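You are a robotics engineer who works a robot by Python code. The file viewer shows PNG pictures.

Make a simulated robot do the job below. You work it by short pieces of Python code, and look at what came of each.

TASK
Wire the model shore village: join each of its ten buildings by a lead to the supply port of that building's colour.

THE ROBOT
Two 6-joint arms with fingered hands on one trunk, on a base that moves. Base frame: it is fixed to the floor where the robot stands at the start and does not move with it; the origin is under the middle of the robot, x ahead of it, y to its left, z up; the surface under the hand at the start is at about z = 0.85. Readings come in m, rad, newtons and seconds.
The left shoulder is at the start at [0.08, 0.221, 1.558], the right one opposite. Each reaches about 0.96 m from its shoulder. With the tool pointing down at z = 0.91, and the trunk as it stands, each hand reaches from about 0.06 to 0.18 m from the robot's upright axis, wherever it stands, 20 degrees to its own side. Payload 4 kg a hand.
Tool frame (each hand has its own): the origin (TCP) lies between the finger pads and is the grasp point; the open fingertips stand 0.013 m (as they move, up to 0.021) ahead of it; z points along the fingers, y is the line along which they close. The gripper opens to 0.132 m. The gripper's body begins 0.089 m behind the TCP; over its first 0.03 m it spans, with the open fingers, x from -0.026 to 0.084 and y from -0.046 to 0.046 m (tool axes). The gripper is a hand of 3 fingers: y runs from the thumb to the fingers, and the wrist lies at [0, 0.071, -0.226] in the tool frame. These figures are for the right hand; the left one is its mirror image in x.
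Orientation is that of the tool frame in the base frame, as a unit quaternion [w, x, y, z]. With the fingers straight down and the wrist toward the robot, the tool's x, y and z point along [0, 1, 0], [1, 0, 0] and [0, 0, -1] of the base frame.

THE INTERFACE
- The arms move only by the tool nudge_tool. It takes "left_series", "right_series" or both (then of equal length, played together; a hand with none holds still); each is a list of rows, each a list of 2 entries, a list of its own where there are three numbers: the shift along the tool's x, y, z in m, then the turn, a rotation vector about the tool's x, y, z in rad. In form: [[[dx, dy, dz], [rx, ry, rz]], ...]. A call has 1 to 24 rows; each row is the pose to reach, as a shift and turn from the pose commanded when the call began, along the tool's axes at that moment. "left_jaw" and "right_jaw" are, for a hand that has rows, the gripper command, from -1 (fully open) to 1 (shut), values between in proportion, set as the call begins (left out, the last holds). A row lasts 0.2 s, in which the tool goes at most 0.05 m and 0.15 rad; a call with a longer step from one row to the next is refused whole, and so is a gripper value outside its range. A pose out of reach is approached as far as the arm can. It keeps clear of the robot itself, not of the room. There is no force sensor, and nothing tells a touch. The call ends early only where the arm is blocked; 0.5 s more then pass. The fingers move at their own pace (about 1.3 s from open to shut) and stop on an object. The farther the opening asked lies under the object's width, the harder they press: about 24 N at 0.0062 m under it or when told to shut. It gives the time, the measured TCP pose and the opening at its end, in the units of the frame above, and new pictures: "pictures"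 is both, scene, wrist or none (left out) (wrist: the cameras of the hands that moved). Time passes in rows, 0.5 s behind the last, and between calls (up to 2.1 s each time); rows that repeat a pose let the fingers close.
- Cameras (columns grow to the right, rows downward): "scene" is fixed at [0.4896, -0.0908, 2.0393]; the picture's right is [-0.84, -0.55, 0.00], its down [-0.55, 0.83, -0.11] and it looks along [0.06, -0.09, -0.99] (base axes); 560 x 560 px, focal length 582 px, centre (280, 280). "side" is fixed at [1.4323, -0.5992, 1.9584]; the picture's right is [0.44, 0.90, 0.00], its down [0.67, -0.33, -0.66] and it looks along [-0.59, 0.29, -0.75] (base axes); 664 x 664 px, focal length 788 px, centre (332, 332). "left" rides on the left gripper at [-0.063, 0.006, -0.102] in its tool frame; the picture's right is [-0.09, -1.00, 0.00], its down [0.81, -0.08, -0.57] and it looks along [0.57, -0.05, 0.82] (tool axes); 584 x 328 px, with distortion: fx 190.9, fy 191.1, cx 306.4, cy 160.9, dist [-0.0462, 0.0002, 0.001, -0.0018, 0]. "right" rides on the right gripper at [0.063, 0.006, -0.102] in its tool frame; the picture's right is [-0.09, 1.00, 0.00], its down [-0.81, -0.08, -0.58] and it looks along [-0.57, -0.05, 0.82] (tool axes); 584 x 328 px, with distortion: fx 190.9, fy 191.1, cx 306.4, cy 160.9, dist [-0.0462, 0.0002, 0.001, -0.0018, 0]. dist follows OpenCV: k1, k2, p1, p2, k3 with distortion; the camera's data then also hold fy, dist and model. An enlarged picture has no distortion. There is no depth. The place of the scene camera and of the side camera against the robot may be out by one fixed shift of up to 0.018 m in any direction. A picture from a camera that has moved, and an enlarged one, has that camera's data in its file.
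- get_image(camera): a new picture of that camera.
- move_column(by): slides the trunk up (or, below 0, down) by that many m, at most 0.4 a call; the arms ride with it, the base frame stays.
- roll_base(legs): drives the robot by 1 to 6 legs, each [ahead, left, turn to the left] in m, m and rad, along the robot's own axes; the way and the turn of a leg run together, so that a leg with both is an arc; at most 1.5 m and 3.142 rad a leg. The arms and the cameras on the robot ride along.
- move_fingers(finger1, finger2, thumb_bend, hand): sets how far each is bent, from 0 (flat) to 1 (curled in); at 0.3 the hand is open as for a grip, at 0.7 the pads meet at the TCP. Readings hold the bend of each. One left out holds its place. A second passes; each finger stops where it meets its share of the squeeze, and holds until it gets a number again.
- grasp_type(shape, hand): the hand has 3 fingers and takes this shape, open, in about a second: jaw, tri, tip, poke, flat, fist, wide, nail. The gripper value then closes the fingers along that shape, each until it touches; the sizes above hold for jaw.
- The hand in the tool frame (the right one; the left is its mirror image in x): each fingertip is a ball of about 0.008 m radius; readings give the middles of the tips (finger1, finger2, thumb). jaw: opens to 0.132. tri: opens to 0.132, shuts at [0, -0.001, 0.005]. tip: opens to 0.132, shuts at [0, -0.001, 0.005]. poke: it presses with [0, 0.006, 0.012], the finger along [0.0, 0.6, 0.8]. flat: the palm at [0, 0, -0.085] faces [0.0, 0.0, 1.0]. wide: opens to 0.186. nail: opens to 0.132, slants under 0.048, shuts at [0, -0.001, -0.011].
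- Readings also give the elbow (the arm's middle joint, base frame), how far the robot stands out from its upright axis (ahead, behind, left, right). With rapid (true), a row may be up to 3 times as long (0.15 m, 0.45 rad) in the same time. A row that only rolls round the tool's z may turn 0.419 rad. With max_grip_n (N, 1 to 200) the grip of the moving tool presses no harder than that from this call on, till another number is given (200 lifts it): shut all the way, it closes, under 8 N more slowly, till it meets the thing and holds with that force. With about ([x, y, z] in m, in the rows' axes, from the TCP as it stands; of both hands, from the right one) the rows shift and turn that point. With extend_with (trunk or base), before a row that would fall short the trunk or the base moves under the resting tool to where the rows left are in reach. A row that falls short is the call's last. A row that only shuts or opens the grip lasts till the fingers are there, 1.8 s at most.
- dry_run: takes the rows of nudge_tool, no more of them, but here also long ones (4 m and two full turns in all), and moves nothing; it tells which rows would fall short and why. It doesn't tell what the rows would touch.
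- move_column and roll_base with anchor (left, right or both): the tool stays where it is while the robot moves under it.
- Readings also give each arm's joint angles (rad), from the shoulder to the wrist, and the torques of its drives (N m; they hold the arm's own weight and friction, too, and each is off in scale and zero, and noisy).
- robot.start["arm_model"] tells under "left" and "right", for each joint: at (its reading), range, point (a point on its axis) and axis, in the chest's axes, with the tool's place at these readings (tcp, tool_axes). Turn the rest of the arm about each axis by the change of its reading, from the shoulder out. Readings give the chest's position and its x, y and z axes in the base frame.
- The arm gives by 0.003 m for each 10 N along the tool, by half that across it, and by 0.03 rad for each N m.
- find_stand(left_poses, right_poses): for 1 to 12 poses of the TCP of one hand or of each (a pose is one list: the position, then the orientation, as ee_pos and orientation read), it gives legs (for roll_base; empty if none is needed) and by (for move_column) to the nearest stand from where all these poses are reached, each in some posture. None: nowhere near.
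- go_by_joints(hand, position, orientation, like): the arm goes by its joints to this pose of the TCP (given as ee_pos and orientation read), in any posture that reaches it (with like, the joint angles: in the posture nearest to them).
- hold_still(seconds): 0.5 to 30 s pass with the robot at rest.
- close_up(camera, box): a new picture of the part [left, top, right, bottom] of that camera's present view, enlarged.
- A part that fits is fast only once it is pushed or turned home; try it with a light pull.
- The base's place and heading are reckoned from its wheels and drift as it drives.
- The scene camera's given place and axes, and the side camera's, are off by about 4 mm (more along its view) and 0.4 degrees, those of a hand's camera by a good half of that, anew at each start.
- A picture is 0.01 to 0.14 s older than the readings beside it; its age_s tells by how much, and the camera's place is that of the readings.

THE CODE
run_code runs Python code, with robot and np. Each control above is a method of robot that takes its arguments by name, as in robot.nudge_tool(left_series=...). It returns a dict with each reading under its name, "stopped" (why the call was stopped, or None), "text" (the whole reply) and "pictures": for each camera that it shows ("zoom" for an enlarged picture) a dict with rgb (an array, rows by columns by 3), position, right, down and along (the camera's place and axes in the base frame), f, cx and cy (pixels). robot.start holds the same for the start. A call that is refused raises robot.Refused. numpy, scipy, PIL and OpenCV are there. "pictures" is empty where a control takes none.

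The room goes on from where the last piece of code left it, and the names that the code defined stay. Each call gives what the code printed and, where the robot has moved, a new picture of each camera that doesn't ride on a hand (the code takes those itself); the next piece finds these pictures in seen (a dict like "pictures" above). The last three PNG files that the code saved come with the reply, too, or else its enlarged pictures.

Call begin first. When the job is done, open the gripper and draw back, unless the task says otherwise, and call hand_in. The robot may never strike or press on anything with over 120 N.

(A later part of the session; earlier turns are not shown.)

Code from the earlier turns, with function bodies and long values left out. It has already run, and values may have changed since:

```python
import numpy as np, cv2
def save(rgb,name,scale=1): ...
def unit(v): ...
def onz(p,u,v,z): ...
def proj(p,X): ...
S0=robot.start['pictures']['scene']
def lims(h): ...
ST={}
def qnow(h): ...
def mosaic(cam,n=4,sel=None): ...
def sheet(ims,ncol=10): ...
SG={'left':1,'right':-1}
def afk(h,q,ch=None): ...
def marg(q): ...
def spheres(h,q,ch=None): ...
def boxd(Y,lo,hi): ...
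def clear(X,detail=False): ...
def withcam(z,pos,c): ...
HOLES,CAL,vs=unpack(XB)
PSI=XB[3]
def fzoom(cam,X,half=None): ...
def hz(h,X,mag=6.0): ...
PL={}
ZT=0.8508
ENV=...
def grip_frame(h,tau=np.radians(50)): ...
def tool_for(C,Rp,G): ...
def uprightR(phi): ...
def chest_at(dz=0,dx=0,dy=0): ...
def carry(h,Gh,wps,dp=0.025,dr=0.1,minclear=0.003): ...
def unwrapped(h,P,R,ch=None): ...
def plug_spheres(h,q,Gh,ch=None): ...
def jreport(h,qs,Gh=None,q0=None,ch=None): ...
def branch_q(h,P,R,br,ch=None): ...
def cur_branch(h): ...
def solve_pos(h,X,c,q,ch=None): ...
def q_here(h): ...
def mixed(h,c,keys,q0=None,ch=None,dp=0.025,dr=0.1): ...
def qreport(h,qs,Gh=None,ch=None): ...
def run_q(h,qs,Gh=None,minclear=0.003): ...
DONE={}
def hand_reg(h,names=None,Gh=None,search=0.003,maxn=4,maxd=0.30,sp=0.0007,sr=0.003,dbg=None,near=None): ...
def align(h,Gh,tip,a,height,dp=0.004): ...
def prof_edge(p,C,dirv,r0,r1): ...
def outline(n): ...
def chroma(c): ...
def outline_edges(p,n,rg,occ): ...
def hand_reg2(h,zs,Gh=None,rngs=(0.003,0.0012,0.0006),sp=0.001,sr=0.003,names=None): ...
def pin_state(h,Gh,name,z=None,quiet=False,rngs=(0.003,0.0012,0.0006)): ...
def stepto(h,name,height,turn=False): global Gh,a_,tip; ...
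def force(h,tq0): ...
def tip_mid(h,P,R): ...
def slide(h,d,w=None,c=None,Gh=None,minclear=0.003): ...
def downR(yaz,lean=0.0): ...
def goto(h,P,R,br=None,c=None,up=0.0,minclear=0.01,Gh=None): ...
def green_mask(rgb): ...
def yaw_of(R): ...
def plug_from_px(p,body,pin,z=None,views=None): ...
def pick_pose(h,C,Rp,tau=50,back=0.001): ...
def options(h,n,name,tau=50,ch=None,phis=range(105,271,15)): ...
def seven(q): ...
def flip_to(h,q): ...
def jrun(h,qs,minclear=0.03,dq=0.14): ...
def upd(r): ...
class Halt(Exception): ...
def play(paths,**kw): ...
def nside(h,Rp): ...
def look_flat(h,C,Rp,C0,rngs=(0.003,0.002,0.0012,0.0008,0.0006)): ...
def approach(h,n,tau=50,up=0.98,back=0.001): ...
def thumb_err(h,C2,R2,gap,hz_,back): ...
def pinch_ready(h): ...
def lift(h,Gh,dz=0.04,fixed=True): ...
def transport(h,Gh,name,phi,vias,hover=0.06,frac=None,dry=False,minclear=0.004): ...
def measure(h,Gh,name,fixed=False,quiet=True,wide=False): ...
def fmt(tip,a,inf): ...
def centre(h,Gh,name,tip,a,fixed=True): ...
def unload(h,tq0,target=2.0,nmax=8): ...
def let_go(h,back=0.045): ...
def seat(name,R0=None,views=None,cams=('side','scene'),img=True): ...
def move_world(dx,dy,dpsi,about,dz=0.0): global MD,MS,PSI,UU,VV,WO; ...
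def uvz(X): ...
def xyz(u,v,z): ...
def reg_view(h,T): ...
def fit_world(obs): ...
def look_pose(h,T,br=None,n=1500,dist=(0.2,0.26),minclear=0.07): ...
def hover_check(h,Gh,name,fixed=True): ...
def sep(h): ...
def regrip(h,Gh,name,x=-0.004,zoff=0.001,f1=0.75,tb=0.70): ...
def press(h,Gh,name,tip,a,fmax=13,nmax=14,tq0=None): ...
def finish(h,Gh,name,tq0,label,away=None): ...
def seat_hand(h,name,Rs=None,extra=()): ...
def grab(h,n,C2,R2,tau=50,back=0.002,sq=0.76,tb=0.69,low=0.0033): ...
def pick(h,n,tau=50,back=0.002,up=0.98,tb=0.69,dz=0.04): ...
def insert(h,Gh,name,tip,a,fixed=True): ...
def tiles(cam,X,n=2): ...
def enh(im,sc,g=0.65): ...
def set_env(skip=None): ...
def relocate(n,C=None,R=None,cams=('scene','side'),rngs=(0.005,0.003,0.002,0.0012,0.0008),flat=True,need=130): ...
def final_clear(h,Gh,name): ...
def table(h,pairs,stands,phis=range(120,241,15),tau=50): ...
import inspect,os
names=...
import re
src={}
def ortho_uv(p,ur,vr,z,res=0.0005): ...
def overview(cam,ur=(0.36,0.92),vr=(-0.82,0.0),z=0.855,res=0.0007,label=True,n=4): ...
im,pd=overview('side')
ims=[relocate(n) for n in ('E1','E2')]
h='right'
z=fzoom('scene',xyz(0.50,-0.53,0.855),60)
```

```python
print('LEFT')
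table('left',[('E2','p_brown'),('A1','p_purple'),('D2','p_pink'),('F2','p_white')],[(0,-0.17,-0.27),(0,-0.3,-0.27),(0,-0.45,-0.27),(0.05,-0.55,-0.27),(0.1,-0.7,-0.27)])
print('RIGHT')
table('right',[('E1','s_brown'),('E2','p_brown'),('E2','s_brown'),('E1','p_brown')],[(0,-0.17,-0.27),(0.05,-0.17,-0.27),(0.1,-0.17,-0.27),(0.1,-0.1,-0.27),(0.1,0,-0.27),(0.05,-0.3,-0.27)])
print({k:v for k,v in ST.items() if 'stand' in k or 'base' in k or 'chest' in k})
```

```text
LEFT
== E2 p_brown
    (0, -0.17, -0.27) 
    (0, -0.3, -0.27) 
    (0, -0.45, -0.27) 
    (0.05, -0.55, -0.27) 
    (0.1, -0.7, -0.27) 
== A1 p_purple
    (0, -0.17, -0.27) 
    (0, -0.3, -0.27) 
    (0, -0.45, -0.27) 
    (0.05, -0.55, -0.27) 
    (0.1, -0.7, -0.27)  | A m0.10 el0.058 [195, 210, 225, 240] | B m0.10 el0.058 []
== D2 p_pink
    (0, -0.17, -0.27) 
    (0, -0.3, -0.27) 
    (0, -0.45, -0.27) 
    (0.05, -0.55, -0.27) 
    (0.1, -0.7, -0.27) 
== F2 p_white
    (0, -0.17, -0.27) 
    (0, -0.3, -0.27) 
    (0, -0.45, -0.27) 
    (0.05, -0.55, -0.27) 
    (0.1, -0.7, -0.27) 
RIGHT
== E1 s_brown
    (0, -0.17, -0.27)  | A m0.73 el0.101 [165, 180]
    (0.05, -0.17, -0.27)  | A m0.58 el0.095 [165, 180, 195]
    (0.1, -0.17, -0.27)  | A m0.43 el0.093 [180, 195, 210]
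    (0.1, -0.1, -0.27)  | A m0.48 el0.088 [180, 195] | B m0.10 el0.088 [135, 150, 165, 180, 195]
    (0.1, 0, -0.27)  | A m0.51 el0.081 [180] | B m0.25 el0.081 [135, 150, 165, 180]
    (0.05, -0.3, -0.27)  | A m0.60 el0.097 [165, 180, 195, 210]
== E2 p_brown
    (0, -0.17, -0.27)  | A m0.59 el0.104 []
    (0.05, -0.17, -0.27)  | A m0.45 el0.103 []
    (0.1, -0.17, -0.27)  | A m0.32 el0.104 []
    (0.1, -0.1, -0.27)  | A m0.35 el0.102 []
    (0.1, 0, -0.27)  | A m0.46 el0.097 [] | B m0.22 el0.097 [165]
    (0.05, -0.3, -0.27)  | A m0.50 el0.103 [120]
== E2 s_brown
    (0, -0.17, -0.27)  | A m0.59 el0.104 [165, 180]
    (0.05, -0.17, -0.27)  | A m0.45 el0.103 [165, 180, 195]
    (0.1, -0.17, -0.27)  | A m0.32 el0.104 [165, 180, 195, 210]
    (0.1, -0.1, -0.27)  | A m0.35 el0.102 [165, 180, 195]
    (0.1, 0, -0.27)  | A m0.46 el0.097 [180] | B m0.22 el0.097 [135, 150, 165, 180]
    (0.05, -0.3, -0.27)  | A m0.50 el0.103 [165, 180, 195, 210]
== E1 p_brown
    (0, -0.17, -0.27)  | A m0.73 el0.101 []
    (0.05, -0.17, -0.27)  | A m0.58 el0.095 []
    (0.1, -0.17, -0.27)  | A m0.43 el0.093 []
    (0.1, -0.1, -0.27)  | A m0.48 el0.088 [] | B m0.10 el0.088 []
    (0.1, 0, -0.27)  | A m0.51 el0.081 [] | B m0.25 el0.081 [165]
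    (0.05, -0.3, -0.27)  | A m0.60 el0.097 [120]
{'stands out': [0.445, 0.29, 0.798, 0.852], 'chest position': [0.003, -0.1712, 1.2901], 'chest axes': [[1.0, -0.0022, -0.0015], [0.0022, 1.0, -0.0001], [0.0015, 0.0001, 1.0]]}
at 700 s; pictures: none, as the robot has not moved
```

```python
def detail(h,name,stand,phis=range(135,241,15),tau=50,G=None):
    G=G or grip_frame(h,np.radians(tau)); ch=chest_at(stand[2],stand[0],stand[1]) if stand else None
    for ph in phis:
        s=f'  {ph}'
        for br in 'AB':
            q=branch_q(h,*tool_for(HOLES[name]+[0,0,0.012],uprightR(np.radians(ph)+PSI),G),br,ch)
            if q is None: s+=' none'; continue
            s+=f' | {br} {np.round(q,2)} m{marg(q):.2f}'
        if q is not None:
            X=spheres(h,q,ch); Y=uvz(X[:,:3]); out={n:(round(float((boxd(Y,*ENV[n])-X[:,3]).min()),4),int((boxd(Y,*ENV[n])-X[:,3]).argmin())) for n in ENV}
            s+=' '+str({n:v for n,v in out.items() if v[0]<0.02 and n not in('box','board')})
        print(s)
for st in [(0,-0.17,-0.27),(0.1,0,-0.27),(0.05,-0.3,-0.27)]:
    print(st); detail('right','p_brown',st)
    for br in 'AB': print('   pick',br,np.round(branch_q('right',*pick_pose('right',*PL['E2']),br,chest_at(st[2],st[0],st[1])),2))
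```

```text
(0, -0.17, -0.27)
  135 | A [-0.68  0.29  1.73 -0.7  -1.08  3.14] m-0.14 | B [-0.68  0.29  1.73  2.45  1.08 -0.  ] m0.42 {}
  150 | A [-0.61  0.2   1.85 -0.37 -0.95  2.82] m0.18 | B [-0.61  0.2   1.85  2.77  0.95 -0.32] m0.09 {'p_yellow': (0.0174, 6)}
  165 | A [-0.51  0.14  1.93  0.04 -0.92  2.42] m0.58 | B [-0.51  0.14  1.93 -3.1   0.92 -0.72] m-0.24 {'p_yellow': (0.0086, 6)}
  180 | A [-0.39  0.13  1.95  0.45 -1.    2.03] m0.61 | B [-0.39  0.13  1.95 -2.69  1.   -1.11] m0.17 {'p_yellow': (0.0002, 6)}
  195 | A [-0.27  0.16  1.91  0.78 -1.19  1.72] m0.65 | B [-0.27  0.16  1.91 -2.37  1.19 -1.42] m0.50 {'p_yellow': (-0.0047, 6)}
  210 | A [-0.18  0.23  1.82  1.   -1.42  1.5 ] m0.59 | B [-0.18  0.23  1.82 -2.14  1.42 -1.64] m0.59 {'p_yellow': (-0.0073, 7)}
  225 | A [-0.12  0.33  1.68  1.15 -1.65  1.32] m0.35 | B [-0.12  0.33  1.68 -1.99  1.65 -1.82] m0.35 {'p_yellow': (-0.0081, 7)}
  240 | A [-0.09  0.45  1.49  1.23 -1.88  1.16] m0.13 | B [-0.09  0.45  1.49 -1.91  1.88 -1.98] m0.13 {'p_yellow': (-0.0138, 11)}
   pick A [ 0.05  0.06  1.98  0.14 -1.26 -1.98]
   pick B [ 0.05  0.06  1.98 -3.    1.26  1.16]
(0.1, 0, -0.27)
  135 | A [-0.44 -0.15  2.26 -0.45 -1.04  2.88] m0.12 | B [-0.44 -0.15  2.26  2.69  1.04 -0.26] m0.17 {}
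  150 | A [-0.29 -0.23  2.33 -0.02 -0.95  2.48] m0.24 | B [-0.29 -0.23  2.33  3.12  0.95 -0.67] m-0.26 {'p_yellow': (0.0174, 6)}
  165 | A [-0.11 -0.25  2.35  0.46 -1.03  2.03] m0.22 | B [-0.11 -0.25  2.35 -2.68  1.03 -1.12] m0.18 {'p_yellow': (0.0086, 6)}
  180 | A [ 0.06 -0.21  2.31  0.82 -1.26  1.7 ] m0.25 | B [ 0.06 -0.21  2.31 -2.32  1.26 -1.44] m0.25 {'p_yellow': (0.0002, 6)}
  195 | A [ 0.19 -0.12  2.23  1.06 -1.53  1.5 ] m0.33 | B [ 0.19 -0.12  2.23 -2.09  1.53 -1.64] m0.33 {'p_yellow': (-0.0047, 6)}
  210 | A [ 0.26 -0.01  2.12  1.22 -1.79  1.38] m0.22 | B [ 0.26 -0.01  2.12 -1.93  1.79 -1.76] m0.22 {'p_yellow': (-0.0073, 7)}
  225 | A [ 0.29  0.11  1.97  1.33 -2.02  1.28] m-0.01 | B [ 0.29  0.11  1.97 -1.81  2.02 -1.86] m-0.01 {'p_yellow': (-0.0081, 7)}
  240 | A [ 0.28  0.23  1.82  1.4  -2.23  1.18] m-0.22 | B [ 0.28  0.23  1.82 -1.75  2.23 -1.96] m-0.22 {'p_yellow': (-0.0138, 11)}
   pick A [ 0.59 -0.06  2.1   0.5  -1.43 -2.44]
   pick B [ 0.59 -0.06  2.1  -2.64  1.43  0.7 ]
(0.05, -0.3, -0.27)
  135 | A [-0.93  0.45  1.49 -0.9  -1.19 -2.9 ] m0.10 | B [-0.93  0.45  1.49  2.24  1.19  0.24] m0.62 {}
  150 | A [-0.89  0.33  1.67 -0.66 -1.03  3.11] m-0.11 | B [-0.89  0.33  1.67  2.48  1.03 -0.03] m0.38 {'p_yellow': (0.0174, 6)}
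  165 | A [-0.82  0.24  1.79 -0.32 -0.92  2.77] m0.23 | B [-0.82  0.24  1.79  2.82  0.92 -0.37] m0.04 {'p_yellow': (0.0086, 6)}
  180 | A [-0.72  0.19  1.87  0.1  -0.91  2.37] m0.64 | B [-0.72  0.19  1.87 -3.05  0.91 -0.78] m-0.18 {'p_yellow': (0.0002, 6)}
  195 | A [-0.6   0.18  1.88  0.5  -1.01  1.98] m0.69 | B [-0.6   0.18  1.88 -2.64  1.01 -1.16] m0.22 {'p_yellow': (-0.0047, 6)}
  210 | A [-0.5   0.22  1.83  0.81 -1.2   1.68] m0.73 | B [-0.5   0.22  1.83 -2.33  1.2  -1.46] m0.53 {'p_yellow': (-0.0073, 7)}
  225 | A [-0.41  0.29  1.73  1.02 -1.43  1.46] m0.58 | B [-0.41  0.29  1.73 -2.12  1.43 -1.68] m0.58 {'p_yellow': (-0.0081, 7)}
  240 | A [-0.36  0.39  1.58  1.16 -1.66  1.28] m0.35 | B [-0.36  0.39  1.58 -1.98  1.66 -1.86] m0.35 {'p_yellow': (-0.0138, 11)}
   pick A [-0.32 -0.03  2.07 -0.13 -1.27 -1.63]
   pick B [-0.32 -0.03  2.07  3.01  1.27  1.51]
at 700 s; pictures: none, as the robot has not moved
```

```python
lib='''
def azim(d): return np.degrees(np.arctan2(d[1],d[0])-PSI)
def wrap_of(h,q0,q1,G,K,ch=None):
    """where the knot K lies, seen from the plug, against the hand (0 or 360 = behind the hand) at the end of a joint path"""
    ps=[];ks=[]
    for t in np.linspace(0,1,15):
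        P,R=afk(h,q0+(q1-q0)*t,ch)[:2]; Rp=R@G[1]; ps.append(azim(Rp[:,1])-90); ks.append(azim(K-P))
    rel=np.degrees(np.unwrap(np.radians(np.array(ks)-np.array(ps)))); rel+=rel[0]%360-rel[0]
    return rel[-1]
def plan(h,n,name,K,stands,phis=range(105,286,15),tau=50,lo=-15,hi=375,mm=0.12,pl=None):
    G=grip_frame(h,np.radians(tau)); pl=pl or PL[n]; print('==',h,n,name)
    for st in stands:
        ch=chest_at(st[2],st[0],st[1]) if st else None; s=''
        for br in 'AB':
            q=branch_q(h,*pick_pose(h,*pl,tau),br,ch)
            if q is None or marg(q)<0.08: continue
            ok=[]
            for ph in phis:
                qq=[branch_q(h,*tool_for(HOLES[name]+[0,0,z],uprightR(np.radians(ph)+PSI),G),br,ch) for z in(0.013,0.07)]
                if all(x is not None and marg(x)>mm and abs(x[4])>0.35 for x in qq) and abs(qq[0][3]-q[3])<2.6 and np.abs(qq[0]-qq[1]).max()<0.8 and clear(spheres(h,qq[0],ch)).min()>0.002:
                    w=wrap_of(h,q,qq[1],G,K,ch)
                    if lo<w<hi: ok.append(f'{ph}:{w:.0f}')
            if ok: s+=f' | {br} m{marg(q):.2f} '+' '.join(ok)
        if s: print('   ',st,s)
'''
open('/workdir/lib43.py','w').write(lib); exec(lib)
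K=xyz(0.5,-0.55,ZT)
stands=[(dx,dy,-0.27) for dx in (0,0.1) for dy in (0.15,0,-0.17,-0.3,-0.45,-0.6)]
for n,name in [('E1','s_brown'),('E2','p_brown'),('A2','s_purple'),('A1','p_purple'),('D1','s_pink'),('D2','p_pink'),('D2','p_purple')]:
    plan('right',n,name,K,stands)
```

```text
== right E1 s_brown
    (0, -0.17, -0.27)  | A m0.73 120:43 135:28 150:13 165:357 180:342
    (0, -0.3, -0.27)  | A m0.75 135:28 150:13 165:357 180:342 195:327
    (0, -0.45, -0.27)  | A m0.81 150:13 165:357 180:342 195:327
    (0, -0.6, -0.27)  | A m0.80 150:13 165:357 180:342 195:327
    (0.1, 0.15, -0.27)  | A m0.26 120:43 135:28 | B m0.38 120:43 135:28
    (0.1, 0, -0.27)  | A m0.51 120:43 135:28 150:13 165:-3 180:342 | B m0.25 135:28 150:13 165:-3
    (0.1, -0.17, -0.27)  | A m0.43 120:43 135:28 150:13 165:-3 180:342 195:327 210:311
    (0.1, -0.3, -0.27)  | A m0.46 135:28 150:13 165:357 180:342 195:327 210:311
    (0.1, -0.45, -0.27)  | A m0.65 135:28 150:13 165:357 180:342 195:327 210:311 225:296
    (0.1, -0.6, -0.27)  | A m0.72 120:43 150:13 165:357 180:342 195:327 210:311 225:296 | B m0.19 120:43 135:28
== right E2 p_brown
    (0, 0.15, -0.27)  | A m0.38 150:104 165:90 | B m0.30 150:104 165:90
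    (0, 0, -0.27)  | A m0.65 150:104 165:90 | B m0.15 165:90
    (0, -0.17, -0.27)  | A m0.59 105:149 150:104 165:90
    (0, -0.3, -0.27)  | A m0.64 105:149 120:134 165:90
    (0.1, 0.15, -0.27)  | A m0.31 150:104 165:90 | B m0.37 150:104 165:90
    (0.1, -0.17, -0.27)  | A m0.32 105:149 165:90
    (0.1, -0.3, -0.27)  | A m0.37 105:149 120:134 165:90
    (0.1, -0.45, -0.27)  | A m0.60 135:119 | B m0.14 135:119 150:104 165:90
== right A2 s_purple
    (0, 0.15, -0.27)  | A m0.56 120:82 135:67
    (0, 0, -0.27)  | A m0.91 120:82 135:67 150:52
    (0, -0.17, -0.27)  | A m0.79 135:67 195:366
    (0, -0.3, -0.27)  | A m0.70 195:366 210:351 | B m0.20 135:67
    (0, -0.45, -0.27)  | A m0.61 195:366
    (0.1, 0.15, -0.27)  | A m0.90 120:82 135:67 150:52 195:366
    (0.1, 0, -0.27)  | A m0.80 120:82 135:67 150:52 195:366 210:351
    (0.1, -0.17, -0.27)  | A m0.62 135:67 150:52 195:366 210:351
    (0.1, -0.3, -0.27)  | A m0.60 150:52 195:366 210:351 225:336 | B m0.21 120:82 135:67
    (0.1, -0.45, -0.27)  | A m0.47 120:82 195:366 210:351 225:336 240:320 | B m0.38 120:82 135:67 150:52
    (0.1, -0.6, -0.27)  | A m0.41 195:366 210:351
== right A1 p_purple
    (0, 0.15, -0.27)  | A m0.18 150:106
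    (0, 0, -0.27)  | A m0.78 150:106
    (0, -0.3, -0.27)  | A m0.77 255:361 | B m0.14 150:106
    (0.1, 0, -0.27)  | A m0.85 150:106
    (0.1, -0.3, -0.27)  | A m0.66 255:361 | B m0.14 150:106
    (0.1, -0.45, -0.27)  | A m0.54 150:106 255:361 270:346 | B m0.32 150:106
== right D1 s_pink
    (0, 0, -0.27)  | A m0.57 135:48 150:33 165:17 | B m0.17 150:33 165:17
    (0, -0.17, -0.27)  | A m0.79 135:48 150:33 165:17 180:362 195:347
    (0, -0.3, -0.27)  | A m0.81 135:48 150:33 165:17 180:362 195:347
    (0, -0.45, -0.27)  | A m0.81 150:33 165:17 180:362 195:347
    (0.1, 0.15, -0.27)  | A m0.27 135:48 150:33 165:17 | B m0.35 135:48 150:33 165:17
    (0.1, 0, -0.27)  | A m0.52 135:48 150:33 165:17 180:2 195:347 | B m0.23 150:33 165:17 180:2 195:-13
    (0.1, -0.17, -0.27)  | A m0.56 135:48 150:33 165:17 180:362 195:347 210:331
    (0.1, -0.3, -0.27)  | A m0.50 135:48 150:33 165:17 180:362 195:347 210:331 225:316
    (0.1, -0.45, -0.27)  | A m0.60 150:33 165:17 180:362 195:347 210:331 225:316 240:301
    (0.1, -0.6, -0.27)  | A m0.68 180:362 195:347 210:331 225:316 | B m0.19 135:48 150:33
== right D2 p_pink
    (0, 0.15, -0.27)  | A m0.37 150:114 165:100 180:85 195:70 | B m0.29 150:114 165:100 180:85 195:70
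    (0, 0, -0.27)  | A m0.64 150:114 165:100 180:85 195:70 210:55 | B m0.14 165:100 180:85 195:70 210:55
    (0, -0.17, -0.27)  | A m0.72 105:158 150:114 165:100 180:85 195:70
    (0, -0.3, -0.27)  | A m0.69 105:158 120:144 165:100 180:85 195:70
    (0, -0.45, -0.27)  | A m0.75 135:129 180:85 255:369
    (0, -0.6, -0.27)  | B m0.20 180:85
    (0.1, 0.15, -0.27)  | A m0.32 180:85 | B m0.34 180:85
    (0.1, -0.17, -0.27)  | A m0.43 105:158 165:100 210:55
    (0.1, -0.3, -0.27)  | A m0.40 105:158 120:144 180:85 195:70
    (0.1, -0.45, -0.27)  | A m0.54 120:144 135:129 180:85 195:70 255:369 | B m0.09 120:144 135:129 150:114 165:100
    (0.1, -0.6, -0.27)  | A m0.61 255:369 | B m0.26 165:100 180:85
== right D2 p_purple
    (0, 0.15, -0.27)  | A m0.37 150:106 195:62 | B m0.29 195:62
    (0, 0, -0.27)  | A m0.64 150:106 195:62 210:46 | B m0.14 195:62 210:46
    (0, -0.17, -0.27)  | A m0.72 195:62
    (0, -0.3, -0.27)  | A m0.69 195:62 255:361
    (0.1, 0.15, -0.27)  | A m0.32 195:62 | B m0.34 195:62
    (0.1, 0, -0.27)  | A m0.56 195:62 210:46 | B m0.21 195:62 210:46
    (0.1, -0.17, -0.27)  | A m0.43 195:62 210:46
    (0.1, -0.3, -0.27)  | A m0.40 195:62 255:361
    (0.1, -0.45, -0.27)  | A m0.54 150:106 195:62 255:361 270:346 | B m0.09 150:106
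at 700 s; pictures: none, as the robot has not moved
```

```python
lib='''
def wind_path(h,qs,K,ch=None):
    th=[]
    for q in qs:
        P,R=afk(h,q,ch)[:2]; d=K-P; d[2]=0; d=R.T@(unit(d)+np.array([0,0,-1.0])); s=1 if h=='right' else -1
        th.append(np.arctan2(d[1],-s*d[0]))
    return np.degrees(np.unwrap(th))
def wrap_of(h,q0,q1,G,K,ch=None): return wind_path(h,[q0+(q1-q0)*t for t in np.linspace(0,1,15)],K,ch)[-1]
'''
open('/workdir/lib44.py','w').write(lib); exec(lib)
print(SG, grip_frame('right')[1].round(2))
stands=[(dx,dy,-0.27) for dx in (0,0.1) for dy in (0.15,0,-0.17,-0.3,-0.45,-0.6)]
for n,name in [('E1','s_brown'),('E2','p_brown'),('A2','s_purple'),('A1','p_purple'),('D1','s_pink'),('D2','p_pink'),('D2','p_purple')]:
    plan('right',n,name,K,stands,lo=-205,hi=205)
```

```text
{'left': 1, 'right': -1} [[-0.58  0.44 -0.69]
 [ 0.28  0.9   0.34]
 [ 0.77  0.   -0.64]]
== right E1 s_brown
    (0, -0.17, -0.27)  | A m0.73 120:56 135:46 150:35 165:24 180:13
    (0, -0.3, -0.27)  | A m0.75 135:46 150:35 165:24 180:13 195:3
    (0, -0.45, -0.27)  | A m0.81 150:35 165:24 180:13 195:3
    (0, -0.6, -0.27)  | A m0.80 150:35 165:24 180:13 195:3
    (0.1, 0.15, -0.27)  | A m0.26 120:56 135:46
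    (0.1, 0, -0.27)  | A m0.51 120:56 135:46 150:35 165:24 180:13
    (0.1, -0.17, -0.27)  | A m0.43 120:56 135:46 150:35 165:24 180:13 195:3 210:-7
    (0.1, -0.3, -0.27)  | A m0.46 135:46 150:35 165:24 180:13 195:3 210:-7
    (0.1, -0.45, -0.27)  | A m0.65 135:46 150:35 165:24 180:13 195:3 210:-7 225:-17
    (0.1, -0.6, -0.27)  | A m0.72 150:35 165:24 180:13 195:3 210:-7 225:-17
== right E2 p_brown
    (0, 0.15, -0.27)  | A m0.38 120:107 135:99 150:91 165:83
    (0, 0, -0.27)  | A m0.65 135:99 150:91 165:83
    (0, -0.17, -0.27)  | A m0.59 150:91 165:83
    (0, -0.3, -0.27)  | A m0.64 165:83
    (0.1, 0.15, -0.27)  | A m0.31 120:107 135:99 150:91 165:83
    (0.1, 0, -0.27)  | A m0.46 135:99 150:91
    (0.1, -0.17, -0.27)  | A m0.32 165:83
    (0.1, -0.3, -0.27)  | A m0.37 165:83
== right A2 s_purple
    (0, 0.15, -0.27)  | A m0.56 120:79 135:70 150:61 165:52
    (0, 0, -0.27)  | A m0.91 120:79 135:70 150:61 165:52 180:41
    (0, -0.17, -0.27)  | A m0.79 135:70 150:61 165:52 180:41 195:31
    (0, -0.3, -0.27)  | A m0.70 150:61 165:52 180:41 195:31 210:20
    (0, -0.45, -0.27)  | A m0.61 165:52 180:41 195:31
    (0.1, 0.15, -0.27)  | A m0.90 120:79 135:70 150:61 165:52 180:41 195:31
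    (0.1, 0, -0.27)  | A m0.80 120:79 135:70 150:61 165:52 180:41 195:31 210:20
    (0.1, -0.17, -0.27)  | A m0.62 135:70 150:61 165:52 180:41 195:31 210:20
    (0.1, -0.3, -0.27)  | A m0.60 150:61 165:52 180:41 195:31 210:20 225:9
    (0.1, -0.45, -0.27)  | A m0.47 165:52 180:41 195:31 210:20 225:9 240:-1
    (0.1, -0.6, -0.27)  | A m0.41 165:52 180:41 195:31 210:20
== right A1 p_purple
    (0, 0.15, -0.27)  | A m0.18 150:92 195:67
    (0, 0, -0.27)  | A m0.78 150:92 195:67 210:58
    (0, -0.17, -0.27)  | A m0.85 195:67 210:58 225:48 240:37
    (0, -0.3, -0.27)  | A m0.77 195:67 210:58 225:48 240:37 255:27
    (0, -0.45, -0.27)  | A m0.68 195:67 210:58 225:48 240:37
    (0.1, 0.15, -0.27)  | A m0.74 195:67
    (0.1, 0, -0.27)  | A m0.85 150:92 195:67 210:58
    (0.1, -0.17, -0.27)  | A m0.71 195:67 210:58 225:48 240:37
    (0.1, -0.3, -0.27)  | A m0.66 195:67 210:58 225:48 240:37 255:27
    (0.1, -0.45, -0.27)  | A m0.54 195:67 210:58 225:48 240:37 255:27 270:16
    (0.1, -0.6, -0.27)  | A m0.47 195:67 210:58 225:48
== right D1 s_pink
    (0, 0, -0.27)  | A m0.57 120:68 135:59 150:49 165:38
    (0, -0.17, -0.27)  | A m0.79 135:59 150:49 165:38 180:27 195:17
    (0, -0.3, -0.27)  | A m0.81 135:59 150:49 165:38 180:27 195:17
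    (0, -0.45, -0.27)  | A m0.81 150:49 165:38 180:27 195:17
    (0.1, 0.15, -0.27)  | A m0.27 120:68 135:59 150:49 165:38
    (0.1, 0, -0.27)  | A m0.52 120:68 135:59 150:49 165:38 180:27 195:17
    (0.1, -0.17, -0.27)  | A m0.56 120:68 135:59 150:49 165:38 180:27 195:17 210:6
    (0.1, -0.3, -0.27)  | A m0.50 135:59 150:49 165:38 180:27 195:17 210:6 225:-4
    (0.1, -0.45, -0.27)  | A m0.60 150:49 165:38 180:27 195:17 210:6 225:-4 240:-14
    (0.1, -0.6, -0.27)  | A m0.68 165:38 180:27 195:17 210:6 225:-4
== right D2 p_pink
    (0, 0.15, -0.27)  | A m0.37 120:114 135:104 150:96 165:88 180:80 195:72
    (0, 0, -0.27)  | A m0.64 135:104 150:96 165:88 180:80 195:72 210:63
    (0, -0.17, -0.27)  | A m0.72 150:96 165:88 180:80 195:72 210:63 225:53
    (0, -0.3, -0.27)  | A m0.69 165:88 180:80 195:72 210:63 225:53 240:43
    (0, -0.45, -0.27)  | A m0.75 180:80 195:72 210:63 225:53 240:43 255:32
    (0, -0.6, -0.27)  | A m0.75 195:72 210:63 225:53 240:43
    (0.1, 0.15, -0.27)  | A m0.32 180:80
    (0.1, -0.17, -0.27)  | A m0.43 165:88 210:63 225:53
    (0.1, -0.3, -0.27)  | A m0.40 180:80 195:72 210:63 225:53 240:43
    (0.1, -0.45, -0.27)  | A m0.54 180:80 195:72 210:63 225:53 240:43 255:32
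    (0.1, -0.6, -0.27)  | A m0.61 195:72 210:63 225:53 240:43 255:32
== right D2 p_purple
    (0, 0.15, -0.27)  | A m0.37 150:92 195:67
    (0, 0, -0.27)  | A m0.64 150:92 195:67 210:58
    (0, -0.17, -0.27)  | A m0.72 195:67 210:58 225:48 240:37
    (0, -0.3, -0.27)  | A m0.69 195:67 210:58 225:48 240:37 255:27
    (0, -0.45, -0.27)  | A m0.75 195:67 210:58 225:48 240:37
    (0.1, 0.15, -0.27)  | A m0.32 195:67
    (0.1, 0, -0.27)  | A m0.56 150:92 195:67 210:58
    (0.1, -0.17, -0.27)  | A m0.43 195:67 210:58 225:48 240:37
    (0.1, -0.3, -0.27)  | A m0.40 195:67 210:58 225:48 240:37 255:27
    (0.1, -0.45, -0.27)  | A m0.54 195:67 210:58 225:48 240:37 255:27 270:16
    (0.1, -0.6, -0.27)  | A m0.61 195:67 210:58 225:48
at 700 s; pictures: none, as the robot has not moved
```

```python
lib='''
def wind_path(h,qs,K,ch=None):
    th=[]; G=grip_frame(h)[1]; e1=unit(-G[:2,0]); e2=np.array([-e1[1],e1[0]])
    for q in qs:
        P,R=afk(h,q,ch)[:2]; d=K-P; d[2]=0; d=(R.T@(unit(d)+np.array([0,0,-1.0])))[:2]
        th.append(np.arctan2(d@e2,d@e1))
    return np.degrees(np.unwrap(th))
def wrap_of(h,q0,q1,G,K,ch=None): return wind_path(h,[q0+(q1-q0)*t for t in np.linspace(0,1,15)],K,ch)[-1]
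'''
open('/workdir/lib44.py','w').write(lib); exec(lib)
stands=[(dx,dy,-0.27) for dx in (0,0.1) for dy in (0.15,0,-0.17,-0.3,-0.45,-0.6)]
for n,name in [('E1','s_brown'),('E2','p_brown'),('A2','s_purple'),('A1','p_purple'),('D1','s_pink'),('D2','p_pink'),('D2','p_purple')]:
    plan('right',n,name,K,stands,lo=-205,hi=205)
```

```text
== right E1 s_brown
    (0, -0.17, -0.27)  | A m0.73 135:-200 150:-189 165:-178 180:-167
    (0, -0.3, -0.27)  | A m0.75 135:-200 150:-189 165:-178 180:-167 195:-157
    (0, -0.45, -0.27)  | A m0.81 150:-189 165:-178 180:-167 195:-157
    (0, -0.6, -0.27)  | A m0.80 150:-189 165:-178 180:-167 195:-157
    (0.1, 0.15, -0.27)  | A m0.26 135:-200 | B m0.38 120:150 135:160
    (0.1, 0, -0.27)  | A m0.51 135:-200 150:-189 165:-178 180:-167 | B m0.25 135:160 150:171 165:182 180:193
    (0.1, -0.17, -0.27)  | A m0.43 135:-200 150:-189 165:-178 180:-167 195:-157 210:-147
    (0.1, -0.3, -0.27)  | A m0.46 135:-200 150:-189 165:-178 180:-167 195:-157 210:-147
    (0.1, -0.45, -0.27)  | A m0.65 135:-200 150:-189 165:-178 180:-167 195:-157 210:-147 225:-137
    (0.1, -0.6, -0.27)  | A m0.72 120:150 150:-189 165:-178 180:-167 195:-157 210:-147 225:-137 | B m0.19 120:150 135:160
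== right E2 p_brown
    (0, 0.15, -0.27)  | B m0.30 150:115 165:123
    (0, 0, -0.27)  | B m0.15 165:123
    (0, -0.17, -0.27)  | A m0.59 105:89
    (0, -0.3, -0.27)  | A m0.64 105:89 120:99
    (0.1, 0.15, -0.27)  | B m0.37 150:115 165:123
    (0.1, -0.17, -0.27)  | A m0.32 105:89
    (0.1, -0.3, -0.27)  | A m0.37 105:89 120:99
    (0.1, -0.45, -0.27)  | A m0.60 135:107 | B m0.14 135:107 150:115 165:123
== right A2 s_purple
    (0, 0, -0.27)  | A m0.91 180:-195
    (0, -0.17, -0.27)  | A m0.79 180:-195 195:-185
    (0, -0.3, -0.27)  | A m0.70 180:-195 195:-185 210:-174 | B m0.20 135:136
    (0, -0.45, -0.27)  | A m0.61 180:-195 195:-185
    (0.1, 0.15, -0.27)  | A m0.90 180:-195 195:-185
    (0.1, 0, -0.27)  | A m0.80 180:-195 195:-185 210:-174
    (0.1, -0.17, -0.27)  | A m0.62 180:-195 195:-185 210:-174
    (0.1, -0.3, -0.27)  | A m0.60 180:-195 195:-185 210:-174 225:-163 | B m0.21 120:127 135:136
    (0.1, -0.45, -0.27)  | A m0.47 120:127 180:-195 195:-185 210:-174 225:-163 240:-153 | B m0.38 120:127 135:136 150:145
    (0.1, -0.6, -0.27)  | A m0.41 180:-195 195:-185 210:-174
== right A1 p_purple
    (0, -0.17, -0.27)  | A m0.85 225:-202 240:-191
    (0, -0.3, -0.27)  | A m0.77 225:-202 240:-191 255:-181 | B m0.14 150:114
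    (0, -0.45, -0.27)  | A m0.68 225:-202 240:-191
    (0.1, -0.17, -0.27)  | A m0.71 225:-202 240:-191
    (0.1, -0.3, -0.27)  | A m0.66 225:-202 240:-191 255:-181 | B m0.14 150:114
    (0.1, -0.45, -0.27)  | A m0.54 150:114 225:-202 240:-191 255:-181 270:-170 | B m0.32 150:114
    (0.1, -0.6, -0.27)  | A m0.47 225:-202
== right D1 s_pink
    (0, 0, -0.27)  | A m0.57 150:-203 165:-192 | B m0.17 150:157 165:168
    (0, -0.17, -0.27)  | A m0.79 150:-203 165:-192 180:-181 195:-171
    (0, -0.3, -0.27)  | A m0.81 150:-203 165:-192 180:-181 195:-171
    (0, -0.45, -0.27)  | A m0.81 150:-203 165:-192 180:-181 195:-171
    (0.1, 0.15, -0.27)  | A m0.27 150:-203 165:-192 | B m0.35 135:147 150:157 165:168
    (0.1, 0, -0.27)  | A m0.52 150:-203 165:-192 180:-181 195:-171 | B m0.23 150:157 165:168 180:179 195:189
    (0.1, -0.17, -0.27)  | A m0.56 150:-203 165:-192 180:-181 195:-171 210:-160
    (0.1, -0.3, -0.27)  | A m0.50 150:-203 165:-192 180:-181 195:-171 210:-160 225:-150
    (0.1, -0.45, -0.27)  | A m0.60 150:-203 165:-192 180:-181 195:-171 210:-160 225:-150 240:-140
    (0.1, -0.6, -0.27)  | A m0.68 165:-192 180:-181 195:-171 210:-160 225:-150 | B m0.19 135:147 150:157
== right D2 p_pink
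    (0, 0.15, -0.27)  | B m0.29 150:110 165:118 180:126 195:134
    (0, 0, -0.27)  | B m0.14 165:118 180:126 195:134 210:143
    (0, -0.17, -0.27)  | A m0.72 105:79
    (0, -0.3, -0.27)  | A m0.69 105:79 120:92 240:-197
    (0, -0.45, -0.27)  | A m0.75 135:102 240:-197 255:-186
    (0, -0.6, -0.27)  | A m0.75 240:-197 | B m0.20 180:126
    (0.1, 0.15, -0.27)  | B m0.34 180:126
    (0.1, -0.17, -0.27)  | A m0.43 105:79
    (0.1, -0.3, -0.27)  | A m0.40 105:79 120:92 240:-197
    (0.1, -0.45, -0.27)  | A m0.54 120:92 135:102 240:-197 255:-186 | B m0.09 120:92 135:102 150:110 165:118
    (0.1, -0.6, -0.27)  | A m0.61 240:-197 255:-186 | B m0.26 165:118 180:126
== right D2 p_purple
    (0, 0.15, -0.27)  | B m0.29 195:139
    (0, 0, -0.27)  | B m0.14 195:139 210:148
    (0, -0.17, -0.27)  | A m0.72 225:-202 240:-191
    (0, -0.3, -0.27)  | A m0.69 225:-202 240:-191 255:-181
    (0, -0.45, -0.27)  | A m0.75 225:-202 240:-191
    (0.1, 0.15, -0.27)  | B m0.34 195:139
    (0.1, 0, -0.27)  | B m0.21 195:139 210:148
    (0.1, -0.17, -0.27)  | A m0.43 225:-202 240:-191
    (0.1, -0.3, -0.27)  | A m0.40 225:-202 240:-191 255:-181
    (0.1, -0.45, -0.27)  | A m0.54 150:114 225:-202 240:-191 255:-181 270:-170 | B m0.09 150:114
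    (0.1, -0.6, -0.27)  | A m0.61 225:-202
at 700 s; pictures: none, as the robot has not moved
```

```python
for n in ['look_pose','reg_view','fit_world','move_world','hand_reg','hand_reg2','hzoom','upd','pose']:
    if n in src: print('#',src[n][0]);print(src[n][1])
print(CAL); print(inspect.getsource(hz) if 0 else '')
save(np.hstack([cv2.resize(robot.get_image(camera='scene')['pictures']['scene']['rgb'],(664,664)),robot.get_image(camera='side')['pictures']['side']['rgb']]),'a.png')
```

```text
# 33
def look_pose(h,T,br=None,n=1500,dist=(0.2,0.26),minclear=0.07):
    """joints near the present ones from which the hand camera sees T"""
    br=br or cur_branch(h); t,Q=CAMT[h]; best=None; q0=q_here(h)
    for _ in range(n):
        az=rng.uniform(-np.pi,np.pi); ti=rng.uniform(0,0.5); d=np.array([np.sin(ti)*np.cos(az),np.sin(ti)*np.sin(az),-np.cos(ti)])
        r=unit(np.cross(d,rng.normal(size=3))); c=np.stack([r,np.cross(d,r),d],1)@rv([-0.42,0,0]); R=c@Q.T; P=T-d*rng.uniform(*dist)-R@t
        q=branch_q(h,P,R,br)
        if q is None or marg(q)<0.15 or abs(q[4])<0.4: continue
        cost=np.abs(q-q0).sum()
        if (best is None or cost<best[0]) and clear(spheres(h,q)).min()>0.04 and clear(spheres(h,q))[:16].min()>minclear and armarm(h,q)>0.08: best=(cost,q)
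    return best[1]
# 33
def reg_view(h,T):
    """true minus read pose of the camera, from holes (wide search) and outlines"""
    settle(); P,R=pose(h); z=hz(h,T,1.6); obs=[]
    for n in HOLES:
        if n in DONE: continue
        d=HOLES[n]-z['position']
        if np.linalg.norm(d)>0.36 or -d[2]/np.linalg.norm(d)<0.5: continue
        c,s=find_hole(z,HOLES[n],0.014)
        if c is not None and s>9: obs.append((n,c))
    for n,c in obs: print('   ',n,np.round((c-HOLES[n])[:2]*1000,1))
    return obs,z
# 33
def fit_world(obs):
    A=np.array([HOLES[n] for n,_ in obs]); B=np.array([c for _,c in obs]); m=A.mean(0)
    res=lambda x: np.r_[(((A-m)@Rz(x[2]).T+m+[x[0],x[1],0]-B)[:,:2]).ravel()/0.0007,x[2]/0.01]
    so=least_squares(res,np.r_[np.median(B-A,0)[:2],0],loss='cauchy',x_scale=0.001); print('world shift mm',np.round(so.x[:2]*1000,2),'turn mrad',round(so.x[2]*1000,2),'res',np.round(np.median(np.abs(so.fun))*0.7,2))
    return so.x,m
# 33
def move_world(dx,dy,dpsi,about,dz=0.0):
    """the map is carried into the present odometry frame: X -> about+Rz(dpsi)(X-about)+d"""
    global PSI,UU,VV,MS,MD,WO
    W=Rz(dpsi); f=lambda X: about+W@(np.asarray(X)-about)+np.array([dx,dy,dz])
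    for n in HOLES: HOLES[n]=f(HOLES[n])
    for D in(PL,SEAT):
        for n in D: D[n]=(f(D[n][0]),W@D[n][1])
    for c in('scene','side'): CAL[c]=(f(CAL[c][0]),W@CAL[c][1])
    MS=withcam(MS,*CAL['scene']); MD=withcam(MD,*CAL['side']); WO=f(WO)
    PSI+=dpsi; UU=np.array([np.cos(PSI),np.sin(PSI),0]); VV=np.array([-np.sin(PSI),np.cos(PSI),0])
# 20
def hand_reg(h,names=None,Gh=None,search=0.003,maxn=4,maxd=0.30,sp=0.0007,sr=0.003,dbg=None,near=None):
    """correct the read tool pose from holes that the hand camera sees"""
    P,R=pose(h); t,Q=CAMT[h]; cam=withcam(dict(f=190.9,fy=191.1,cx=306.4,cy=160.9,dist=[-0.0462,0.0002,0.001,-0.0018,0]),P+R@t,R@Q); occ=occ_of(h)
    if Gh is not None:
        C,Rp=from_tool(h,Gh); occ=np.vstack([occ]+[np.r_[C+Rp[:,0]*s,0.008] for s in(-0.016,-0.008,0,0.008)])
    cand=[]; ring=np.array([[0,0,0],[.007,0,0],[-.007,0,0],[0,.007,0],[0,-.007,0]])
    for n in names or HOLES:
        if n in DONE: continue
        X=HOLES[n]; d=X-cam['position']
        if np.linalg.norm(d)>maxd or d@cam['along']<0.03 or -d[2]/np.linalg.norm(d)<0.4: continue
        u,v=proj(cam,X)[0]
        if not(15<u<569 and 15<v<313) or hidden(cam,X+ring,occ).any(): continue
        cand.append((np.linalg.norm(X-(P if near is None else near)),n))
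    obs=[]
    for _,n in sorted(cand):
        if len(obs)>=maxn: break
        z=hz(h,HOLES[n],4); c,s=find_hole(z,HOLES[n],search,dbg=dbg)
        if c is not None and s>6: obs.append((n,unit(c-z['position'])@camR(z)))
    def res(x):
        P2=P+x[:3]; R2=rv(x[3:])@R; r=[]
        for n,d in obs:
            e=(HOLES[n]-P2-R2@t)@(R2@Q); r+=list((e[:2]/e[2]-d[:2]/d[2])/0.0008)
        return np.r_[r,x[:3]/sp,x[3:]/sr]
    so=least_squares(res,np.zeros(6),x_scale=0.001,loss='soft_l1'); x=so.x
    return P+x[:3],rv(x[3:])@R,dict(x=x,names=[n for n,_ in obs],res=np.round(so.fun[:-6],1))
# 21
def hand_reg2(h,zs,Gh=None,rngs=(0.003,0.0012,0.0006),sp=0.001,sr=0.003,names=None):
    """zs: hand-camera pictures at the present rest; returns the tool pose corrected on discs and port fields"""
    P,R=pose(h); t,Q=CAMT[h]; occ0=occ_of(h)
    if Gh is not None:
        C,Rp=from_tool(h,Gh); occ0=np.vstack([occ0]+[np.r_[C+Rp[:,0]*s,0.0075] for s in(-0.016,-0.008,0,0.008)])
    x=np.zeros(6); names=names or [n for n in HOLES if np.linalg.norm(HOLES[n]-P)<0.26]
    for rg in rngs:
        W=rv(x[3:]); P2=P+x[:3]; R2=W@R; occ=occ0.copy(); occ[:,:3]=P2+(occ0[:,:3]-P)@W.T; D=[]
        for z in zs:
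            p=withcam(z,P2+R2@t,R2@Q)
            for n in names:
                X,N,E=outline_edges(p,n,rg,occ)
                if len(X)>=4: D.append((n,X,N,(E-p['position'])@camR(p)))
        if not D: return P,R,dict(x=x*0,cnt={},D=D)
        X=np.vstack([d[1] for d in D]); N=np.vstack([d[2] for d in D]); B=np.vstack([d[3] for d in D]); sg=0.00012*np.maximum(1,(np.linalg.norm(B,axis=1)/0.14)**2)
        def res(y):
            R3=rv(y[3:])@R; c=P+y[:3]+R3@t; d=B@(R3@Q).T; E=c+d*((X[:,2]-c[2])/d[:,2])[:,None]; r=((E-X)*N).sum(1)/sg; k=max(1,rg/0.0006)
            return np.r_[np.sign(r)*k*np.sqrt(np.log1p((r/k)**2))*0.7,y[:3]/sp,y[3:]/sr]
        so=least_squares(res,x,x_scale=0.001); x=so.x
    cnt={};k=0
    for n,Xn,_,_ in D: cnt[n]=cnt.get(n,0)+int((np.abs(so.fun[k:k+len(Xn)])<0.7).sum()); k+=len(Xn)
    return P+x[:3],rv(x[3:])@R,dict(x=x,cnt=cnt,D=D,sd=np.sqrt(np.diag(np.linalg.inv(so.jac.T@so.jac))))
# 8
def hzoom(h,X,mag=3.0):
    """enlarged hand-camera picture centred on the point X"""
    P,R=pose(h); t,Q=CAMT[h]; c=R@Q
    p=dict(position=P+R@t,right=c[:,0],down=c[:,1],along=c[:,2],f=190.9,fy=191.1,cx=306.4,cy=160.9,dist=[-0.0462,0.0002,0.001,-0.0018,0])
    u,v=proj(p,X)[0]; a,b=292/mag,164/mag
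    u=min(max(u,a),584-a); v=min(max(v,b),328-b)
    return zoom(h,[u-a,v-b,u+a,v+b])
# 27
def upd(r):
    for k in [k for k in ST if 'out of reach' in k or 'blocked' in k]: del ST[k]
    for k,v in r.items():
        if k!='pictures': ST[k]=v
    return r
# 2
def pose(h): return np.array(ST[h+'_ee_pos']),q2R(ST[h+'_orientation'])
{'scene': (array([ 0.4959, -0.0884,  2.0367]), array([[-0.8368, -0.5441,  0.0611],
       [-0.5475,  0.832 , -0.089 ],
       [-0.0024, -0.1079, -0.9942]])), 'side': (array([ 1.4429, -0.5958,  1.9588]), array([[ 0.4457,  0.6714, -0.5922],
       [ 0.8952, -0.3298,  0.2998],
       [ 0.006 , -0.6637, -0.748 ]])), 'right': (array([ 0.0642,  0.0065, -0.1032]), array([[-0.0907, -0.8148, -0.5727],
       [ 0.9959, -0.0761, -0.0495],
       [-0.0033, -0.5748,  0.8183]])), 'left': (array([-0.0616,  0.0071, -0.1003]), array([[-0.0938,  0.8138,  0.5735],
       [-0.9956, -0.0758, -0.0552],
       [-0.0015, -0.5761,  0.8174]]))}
at 700 s; pictures: a.png
```

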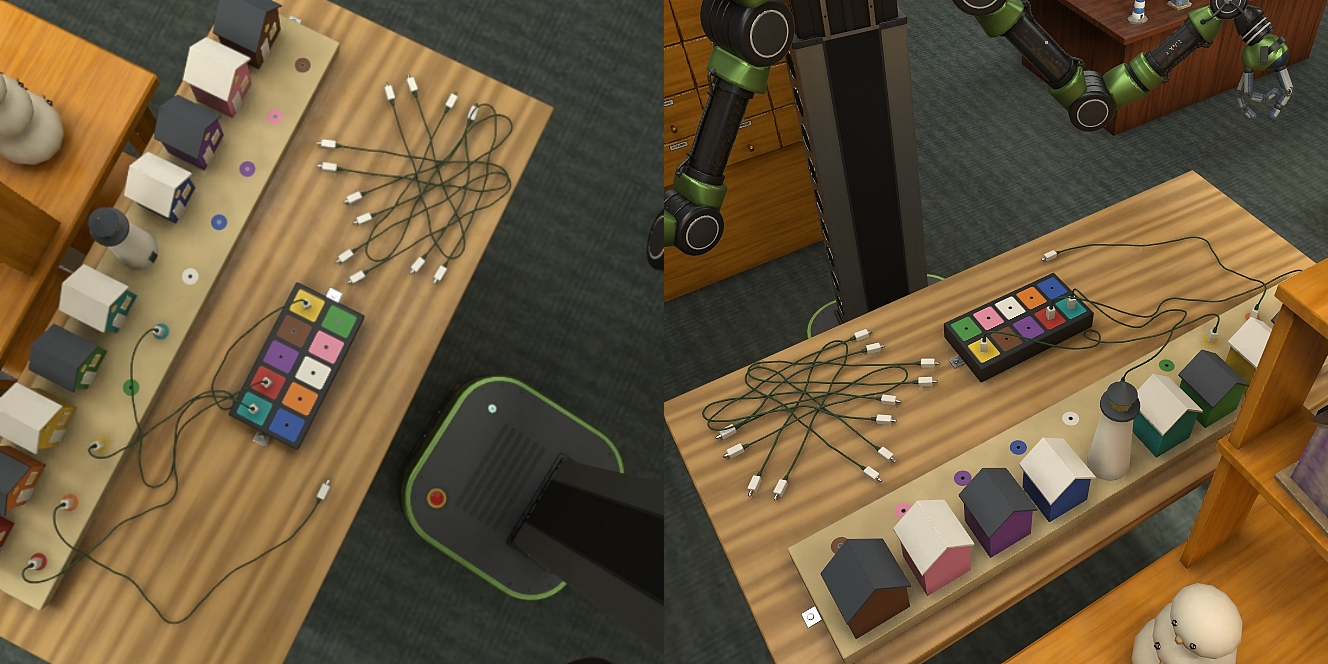

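```python
p=withcam(S0,*CAL['scene'])
for zz in (0.15,0.25,0.3): print(zz,[np.round(onz(p,u*560/664,v*560/664,zz)[:2],3) for u,v in [(435,420),(410,480),(500,377),(530,598),(610,455)]])
stands=[(dx,dy,dz) for dz in(-0.27,-0.32) for dx in (0.05,0.08) for dy in (-0.42,-0.47,-0.52)]
for n,name in [('E1','s_brown'),('E2','p_brown'),('A2','s_purple'),('A1','p_purple'),('D1','s_pink'),('D2','p_pink')]:
    plan('right',n,name,K,stands,lo=-190,hi=190)
```

```text
0.15 [array([ 0.247, -0.209]), array([ 0.218, -0.038]), array([ 0.161, -0.405]), array([-0.211,  0.047]), array([-0.197, -0.388])]
0.25 [array([ 0.26 , -0.203]), array([ 0.232, -0.04 ]), array([ 0.179, -0.388]), array([-0.174,  0.04 ]), array([-0.161, -0.372])]
0.3 [array([ 0.267, -0.2  ]), array([ 0.24 , -0.042]), array([ 0.187, -0.38 ]), array([-0.155,  0.036]), array([-0.142, -0.364])]
== right E1 s_brown
    (0.05, -0.42, -0.27)  | A m0.73 150:-189 165:-178 180:-167 195:-157 210:-147
    (0.05, -0.47, -0.27)  | A m0.76 150:-189 165:-178 180:-167 195:-157 210:-147
    (0.05, -0.52, -0.27)  | A m0.76 150:-189 165:-178 180:-167 195:-157 210:-147
    (0.08, -0.42, -0.27)  | A m0.65 150:-189 165:-178 180:-167 195:-157 210:-147 225:-137
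    (0.08, -0.47, -0.27)  | A m0.73 150:-189 165:-178 180:-167 195:-157 210:-147 225:-137
    (0.08, -0.52, -0.27)  | A m0.73 150:-189 165:-178 180:-167 195:-157 210:-147 225:-137 | B m0.09 120:150 135:160
    (0.05, -0.42, -0.32)  | A m0.62 150:-189 165:-178 180:-167 195:-157 210:-147 225:-137
    (0.05, -0.47, -0.32)  | A m0.63 150:-189 165:-178 180:-167 195:-157 210:-147 225:-137
    (0.05, -0.52, -0.32)  | A m0.64 150:-189 165:-178 180:-167 195:-157 210:-147 225:-137
    (0.08, -0.42, -0.32)  | A m0.56 150:-189 165:-178 180:-167 195:-157 210:-147 225:-137
    (0.08, -0.47, -0.32)  | A m0.59 150:-189 165:-178 180:-167 195:-157 210:-147 225:-137
    (0.08, -0.52, -0.32)  | A m0.60 150:-189 165:-178 180:-167 195:-157 210:-147 225:-137 | B m0.08 120:150 135:160
== right E2 p_brown
    (0.05, -0.42, -0.27)  | A m0.66 135:107
    (0.05, -0.47, -0.27)  | B m0.12 150:115 165:123
    (0.05, -0.52, -0.27)  | B m0.17 165:123
    (0.08, -0.42, -0.27)  | A m0.58 120:99 135:107 | B m0.08 120:99 135:107 150:115 165:123
    (0.08, -0.47, -0.27)  | A m0.66 135:107 | B m0.14 135:107 150:115 165:123
    (0.08, -0.52, -0.27)  | A m0.65 150:115 | B m0.20 150:115 165:123
    (0.05, -0.42, -0.32)  | A m0.57 120:99 135:107
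    (0.05, -0.47, -0.32)  | A m0.56 135:107 | B m0.11 135:107 150:115 165:123
    (0.05, -0.52, -0.32)  | A m0.57 150:115 | B m0.16 150:115 165:123
    (0.08, -0.42, -0.32)  | A m0.49 120:99 135:107
    (0.08, -0.47, -0.32)  | A m0.53 135:107 | B m0.14 135:107 150:115 165:123
    (0.08, -0.52, -0.32)  | B m0.19 150:115 165:123
== right A2 s_purple
    (0.05, -0.42, -0.27)  | A m0.55 195:-185 210:-174 225:-163 | B m0.34 135:136
    (0.05, -0.47, -0.27)  | A m0.53 195:-185 210:-174 | B m0.38 150:145
    (0.05, -0.52, -0.27)  | A m0.51 195:-185 210:-174 | B m0.41 150:145
    (0.08, -0.42, -0.27)  | A m0.52 120:127 195:-185 210:-174 225:-163 | B m0.35 120:127 135:136
    (0.08, -0.47, -0.27)  | A m0.48 195:-185 210:-174 225:-163 | B m0.39 135:136 150:145
    (0.08, -0.52, -0.27)  | A m0.46 195:-185 210:-174 225:-163 | B m0.42 150:145
    (0.05, -0.42, -0.32)  | A m0.45 195:-185 210:-174 225:-163 | B m0.33 135:136
    (0.05, -0.47, -0.32)  | A m0.42 195:-185 210:-174 225:-163 | B m0.37 135:136
    (0.05, -0.52, -0.32)  | A m0.41 195:-185 210:-174 | B m0.41 150:145
    (0.08, -0.42, -0.32)  | A m0.41 120:127 195:-185 210:-174 225:-163 240:-153 | B m0.34 120:127 135:136
    (0.08, -0.47, -0.32)  | A m0.38 195:-185 210:-174 225:-163 | B m0.38 135:136
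    (0.08, -0.52, -0.32)  | A m0.36 195:-185 210:-174 225:-163 | B m0.36 135:136 150:145
== right A1 p_purple
    (0.05, -0.42, -0.27)  | A m0.62 255:-181 | B m0.28 150:114
    (0.05, -0.47, -0.27)  | A m0.60 150:114 255:-181 | B m0.33 150:114
    (0.08, -0.42, -0.27)  | A m0.59 255:-181 270:-170 | B m0.29 150:114
    (0.08, -0.47, -0.27)  | A m0.55 150:114 255:-181 | B m0.34 150:114
    (0.08, -0.52, -0.27)  | A m0.53 255:-181
    (0.05, -0.42, -0.32)  | A m0.51 255:-181 270:-170 | B m0.27 150:114
    (0.05, -0.47, -0.32)  | A m0.49 255:-181 | B m0.32 150:114
    (0.08, -0.42, -0.32)  | A m0.47 255:-181 | B m0.28 150:114
    (0.08, -0.47, -0.32)  | A m0.45 255:-181 270:-170 | B m0.33 150:114
    (0.08, -0.52, -0.32)  | A m0.42 255:-181
== right D1 s_pink
    (0.05, -0.42, -0.27)  | A m0.72 180:-181 195:-171 210:-160 225:-150
    (0.05, -0.47, -0.27)  | A m0.75 120:138 180:-181 195:-171 210:-160 225:-150
    (0.05, -0.52, -0.27)  | A m0.75 180:-181 195:-171 210:-160
    (0.08, -0.42, -0.27)  | A m0.63 180:-181 195:-171 210:-160 225:-150
    (0.08, -0.47, -0.27)  | A m0.69 120:138 180:-181 195:-171 210:-160 225:-150
    (0.08, -0.52, -0.27)  | A m0.71 180:-181 195:-171 210:-160 225:-150 | B m0.08 135:147
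    (0.05, -0.42, -0.32)  | A m0.62 180:-181 195:-171 210:-160 225:-150
    (0.05, -0.47, -0.32)  | A m0.62 180:-181 195:-171 210:-160 225:-150
    (0.05, -0.52, -0.32)  | A m0.62 180:-181 195:-171 210:-160 225:-150
    (0.08, -0.42, -0.32)  | A m0.54 180:-181 195:-171 210:-160 225:-150
    (0.08, -0.47, -0.32)  | A m0.59 180:-181 195:-171 210:-160 225:-150
    (0.08, -0.52, -0.32)  | A m0.58 120:138 180:-181 195:-171 210:-160 225:-150
== right D2 p_pink
    (0.05, -0.42, -0.27)  | A m0.63 120:92 135:102 255:-186
    (0.05, -0.47, -0.27)  | A m0.70 135:102 255:-186
    (0.05, -0.52, -0.27)  | A m0.68 150:110 255:-186 | B m0.14 150:110 165:118
    (0.08, -0.42, -0.27)  | A m0.55 120:92 135:102 255:-186
    (0.08, -0.47, -0.27)  | A m0.62 135:102 255:-186 | B m0.10 135:102 150:110 165:118
    (0.08, -0.52, -0.27)  | A m0.65 150:110 255:-186 | B m0.17 150:110 165:118
    (0.05, -0.42, -0.32)  | A m0.54 120:92 255:-186
    (0.05, -0.47, -0.32)  | A m0.57 135:102 255:-186
    (0.05, -0.52, -0.32)  | A m0.56 255:-186 | B m0.13 150:110 165:118
    (0.08, -0.42, -0.32)  | A m0.46 105:79 120:92 255:-186
    (0.08, -0.47, -0.32)  | A m0.53 120:92 135:102 255:-186 | B m0.09 120:92 135:102 150:110 165:118
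    (0.08, -0.52, -0.32)  | A m0.52 135:102 255:-186 | B m0.16 135:102 150:110 165:118
at 700 s; pictures: none, as the robot has not moved
```

```python
r=upd(robot.roll_base(legs=[[0,-0.33,0],[0.09,0,0]])); print(r['stopped']); print(r['text'][:1500])
```

```text
None
t: 703.9
left_ee_pos: [0.5115, 0.2122, 1.0337]
left_orientation: [-0.023, 0.891, -0.378, 0.249]
left_grip_width: 0.0275
left_shape: fingers
left_bend: [0.62, 1.0, 0.64]
left_fingertips: [[-0.0122, 0.0212, 0.005], [0.0123, -0.0222, -0.0433], [0.0, -0.0189, 0.0036]]
left_joint angles: [1.208, 0.599, 0.0, 1.758, -2.494, 1.511, 0.0]
left_joint torques: [-1.95, 22.05, 0.43, 6.6, 0.23, -0.62, 0.02]
left_elbow: [0.2641, -0.058, 0.999]
right_ee_pos: [0.437, -1.3407, 1.068]
right_orientation: [0.552, 0.808, 0.17, 0.118]
right_grip_width: 0.0178
right_shape: fingers
right_bend: [0.66, 1.0, 0.66]
right_fingertips: [[0.0127, 0.0151, 0.0049], [-0.012, -0.0217, -0.0434], [0.0003, -0.0154, 0.0047]]
right_joint angles: [1.164, 0.546, 0.0, 1.854, 0.012, -1.899, -0.009]
right_joint torques: [-0.12, 17.53, 0.33, 5.52, 0.07, 0.56, 0.56]
right_elbow: [0.259, -0.9385, 0.9897]
trunk travel left (down, up): [-0.542, 0.298]
robot x, y, heading: [0.095, -0.5026, -0.009]
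stands out: [0.445, 0.29, 0.798, 0.852]
chest position: [0.0946, -0.5031, 1.2909]
chest axes: [[1.0, -0.0071, -0.0016], [0.0071, 1.0, 0.0], [0.0016, 0.0, 1.0]]
at 704 s; pictures: scene, side
```

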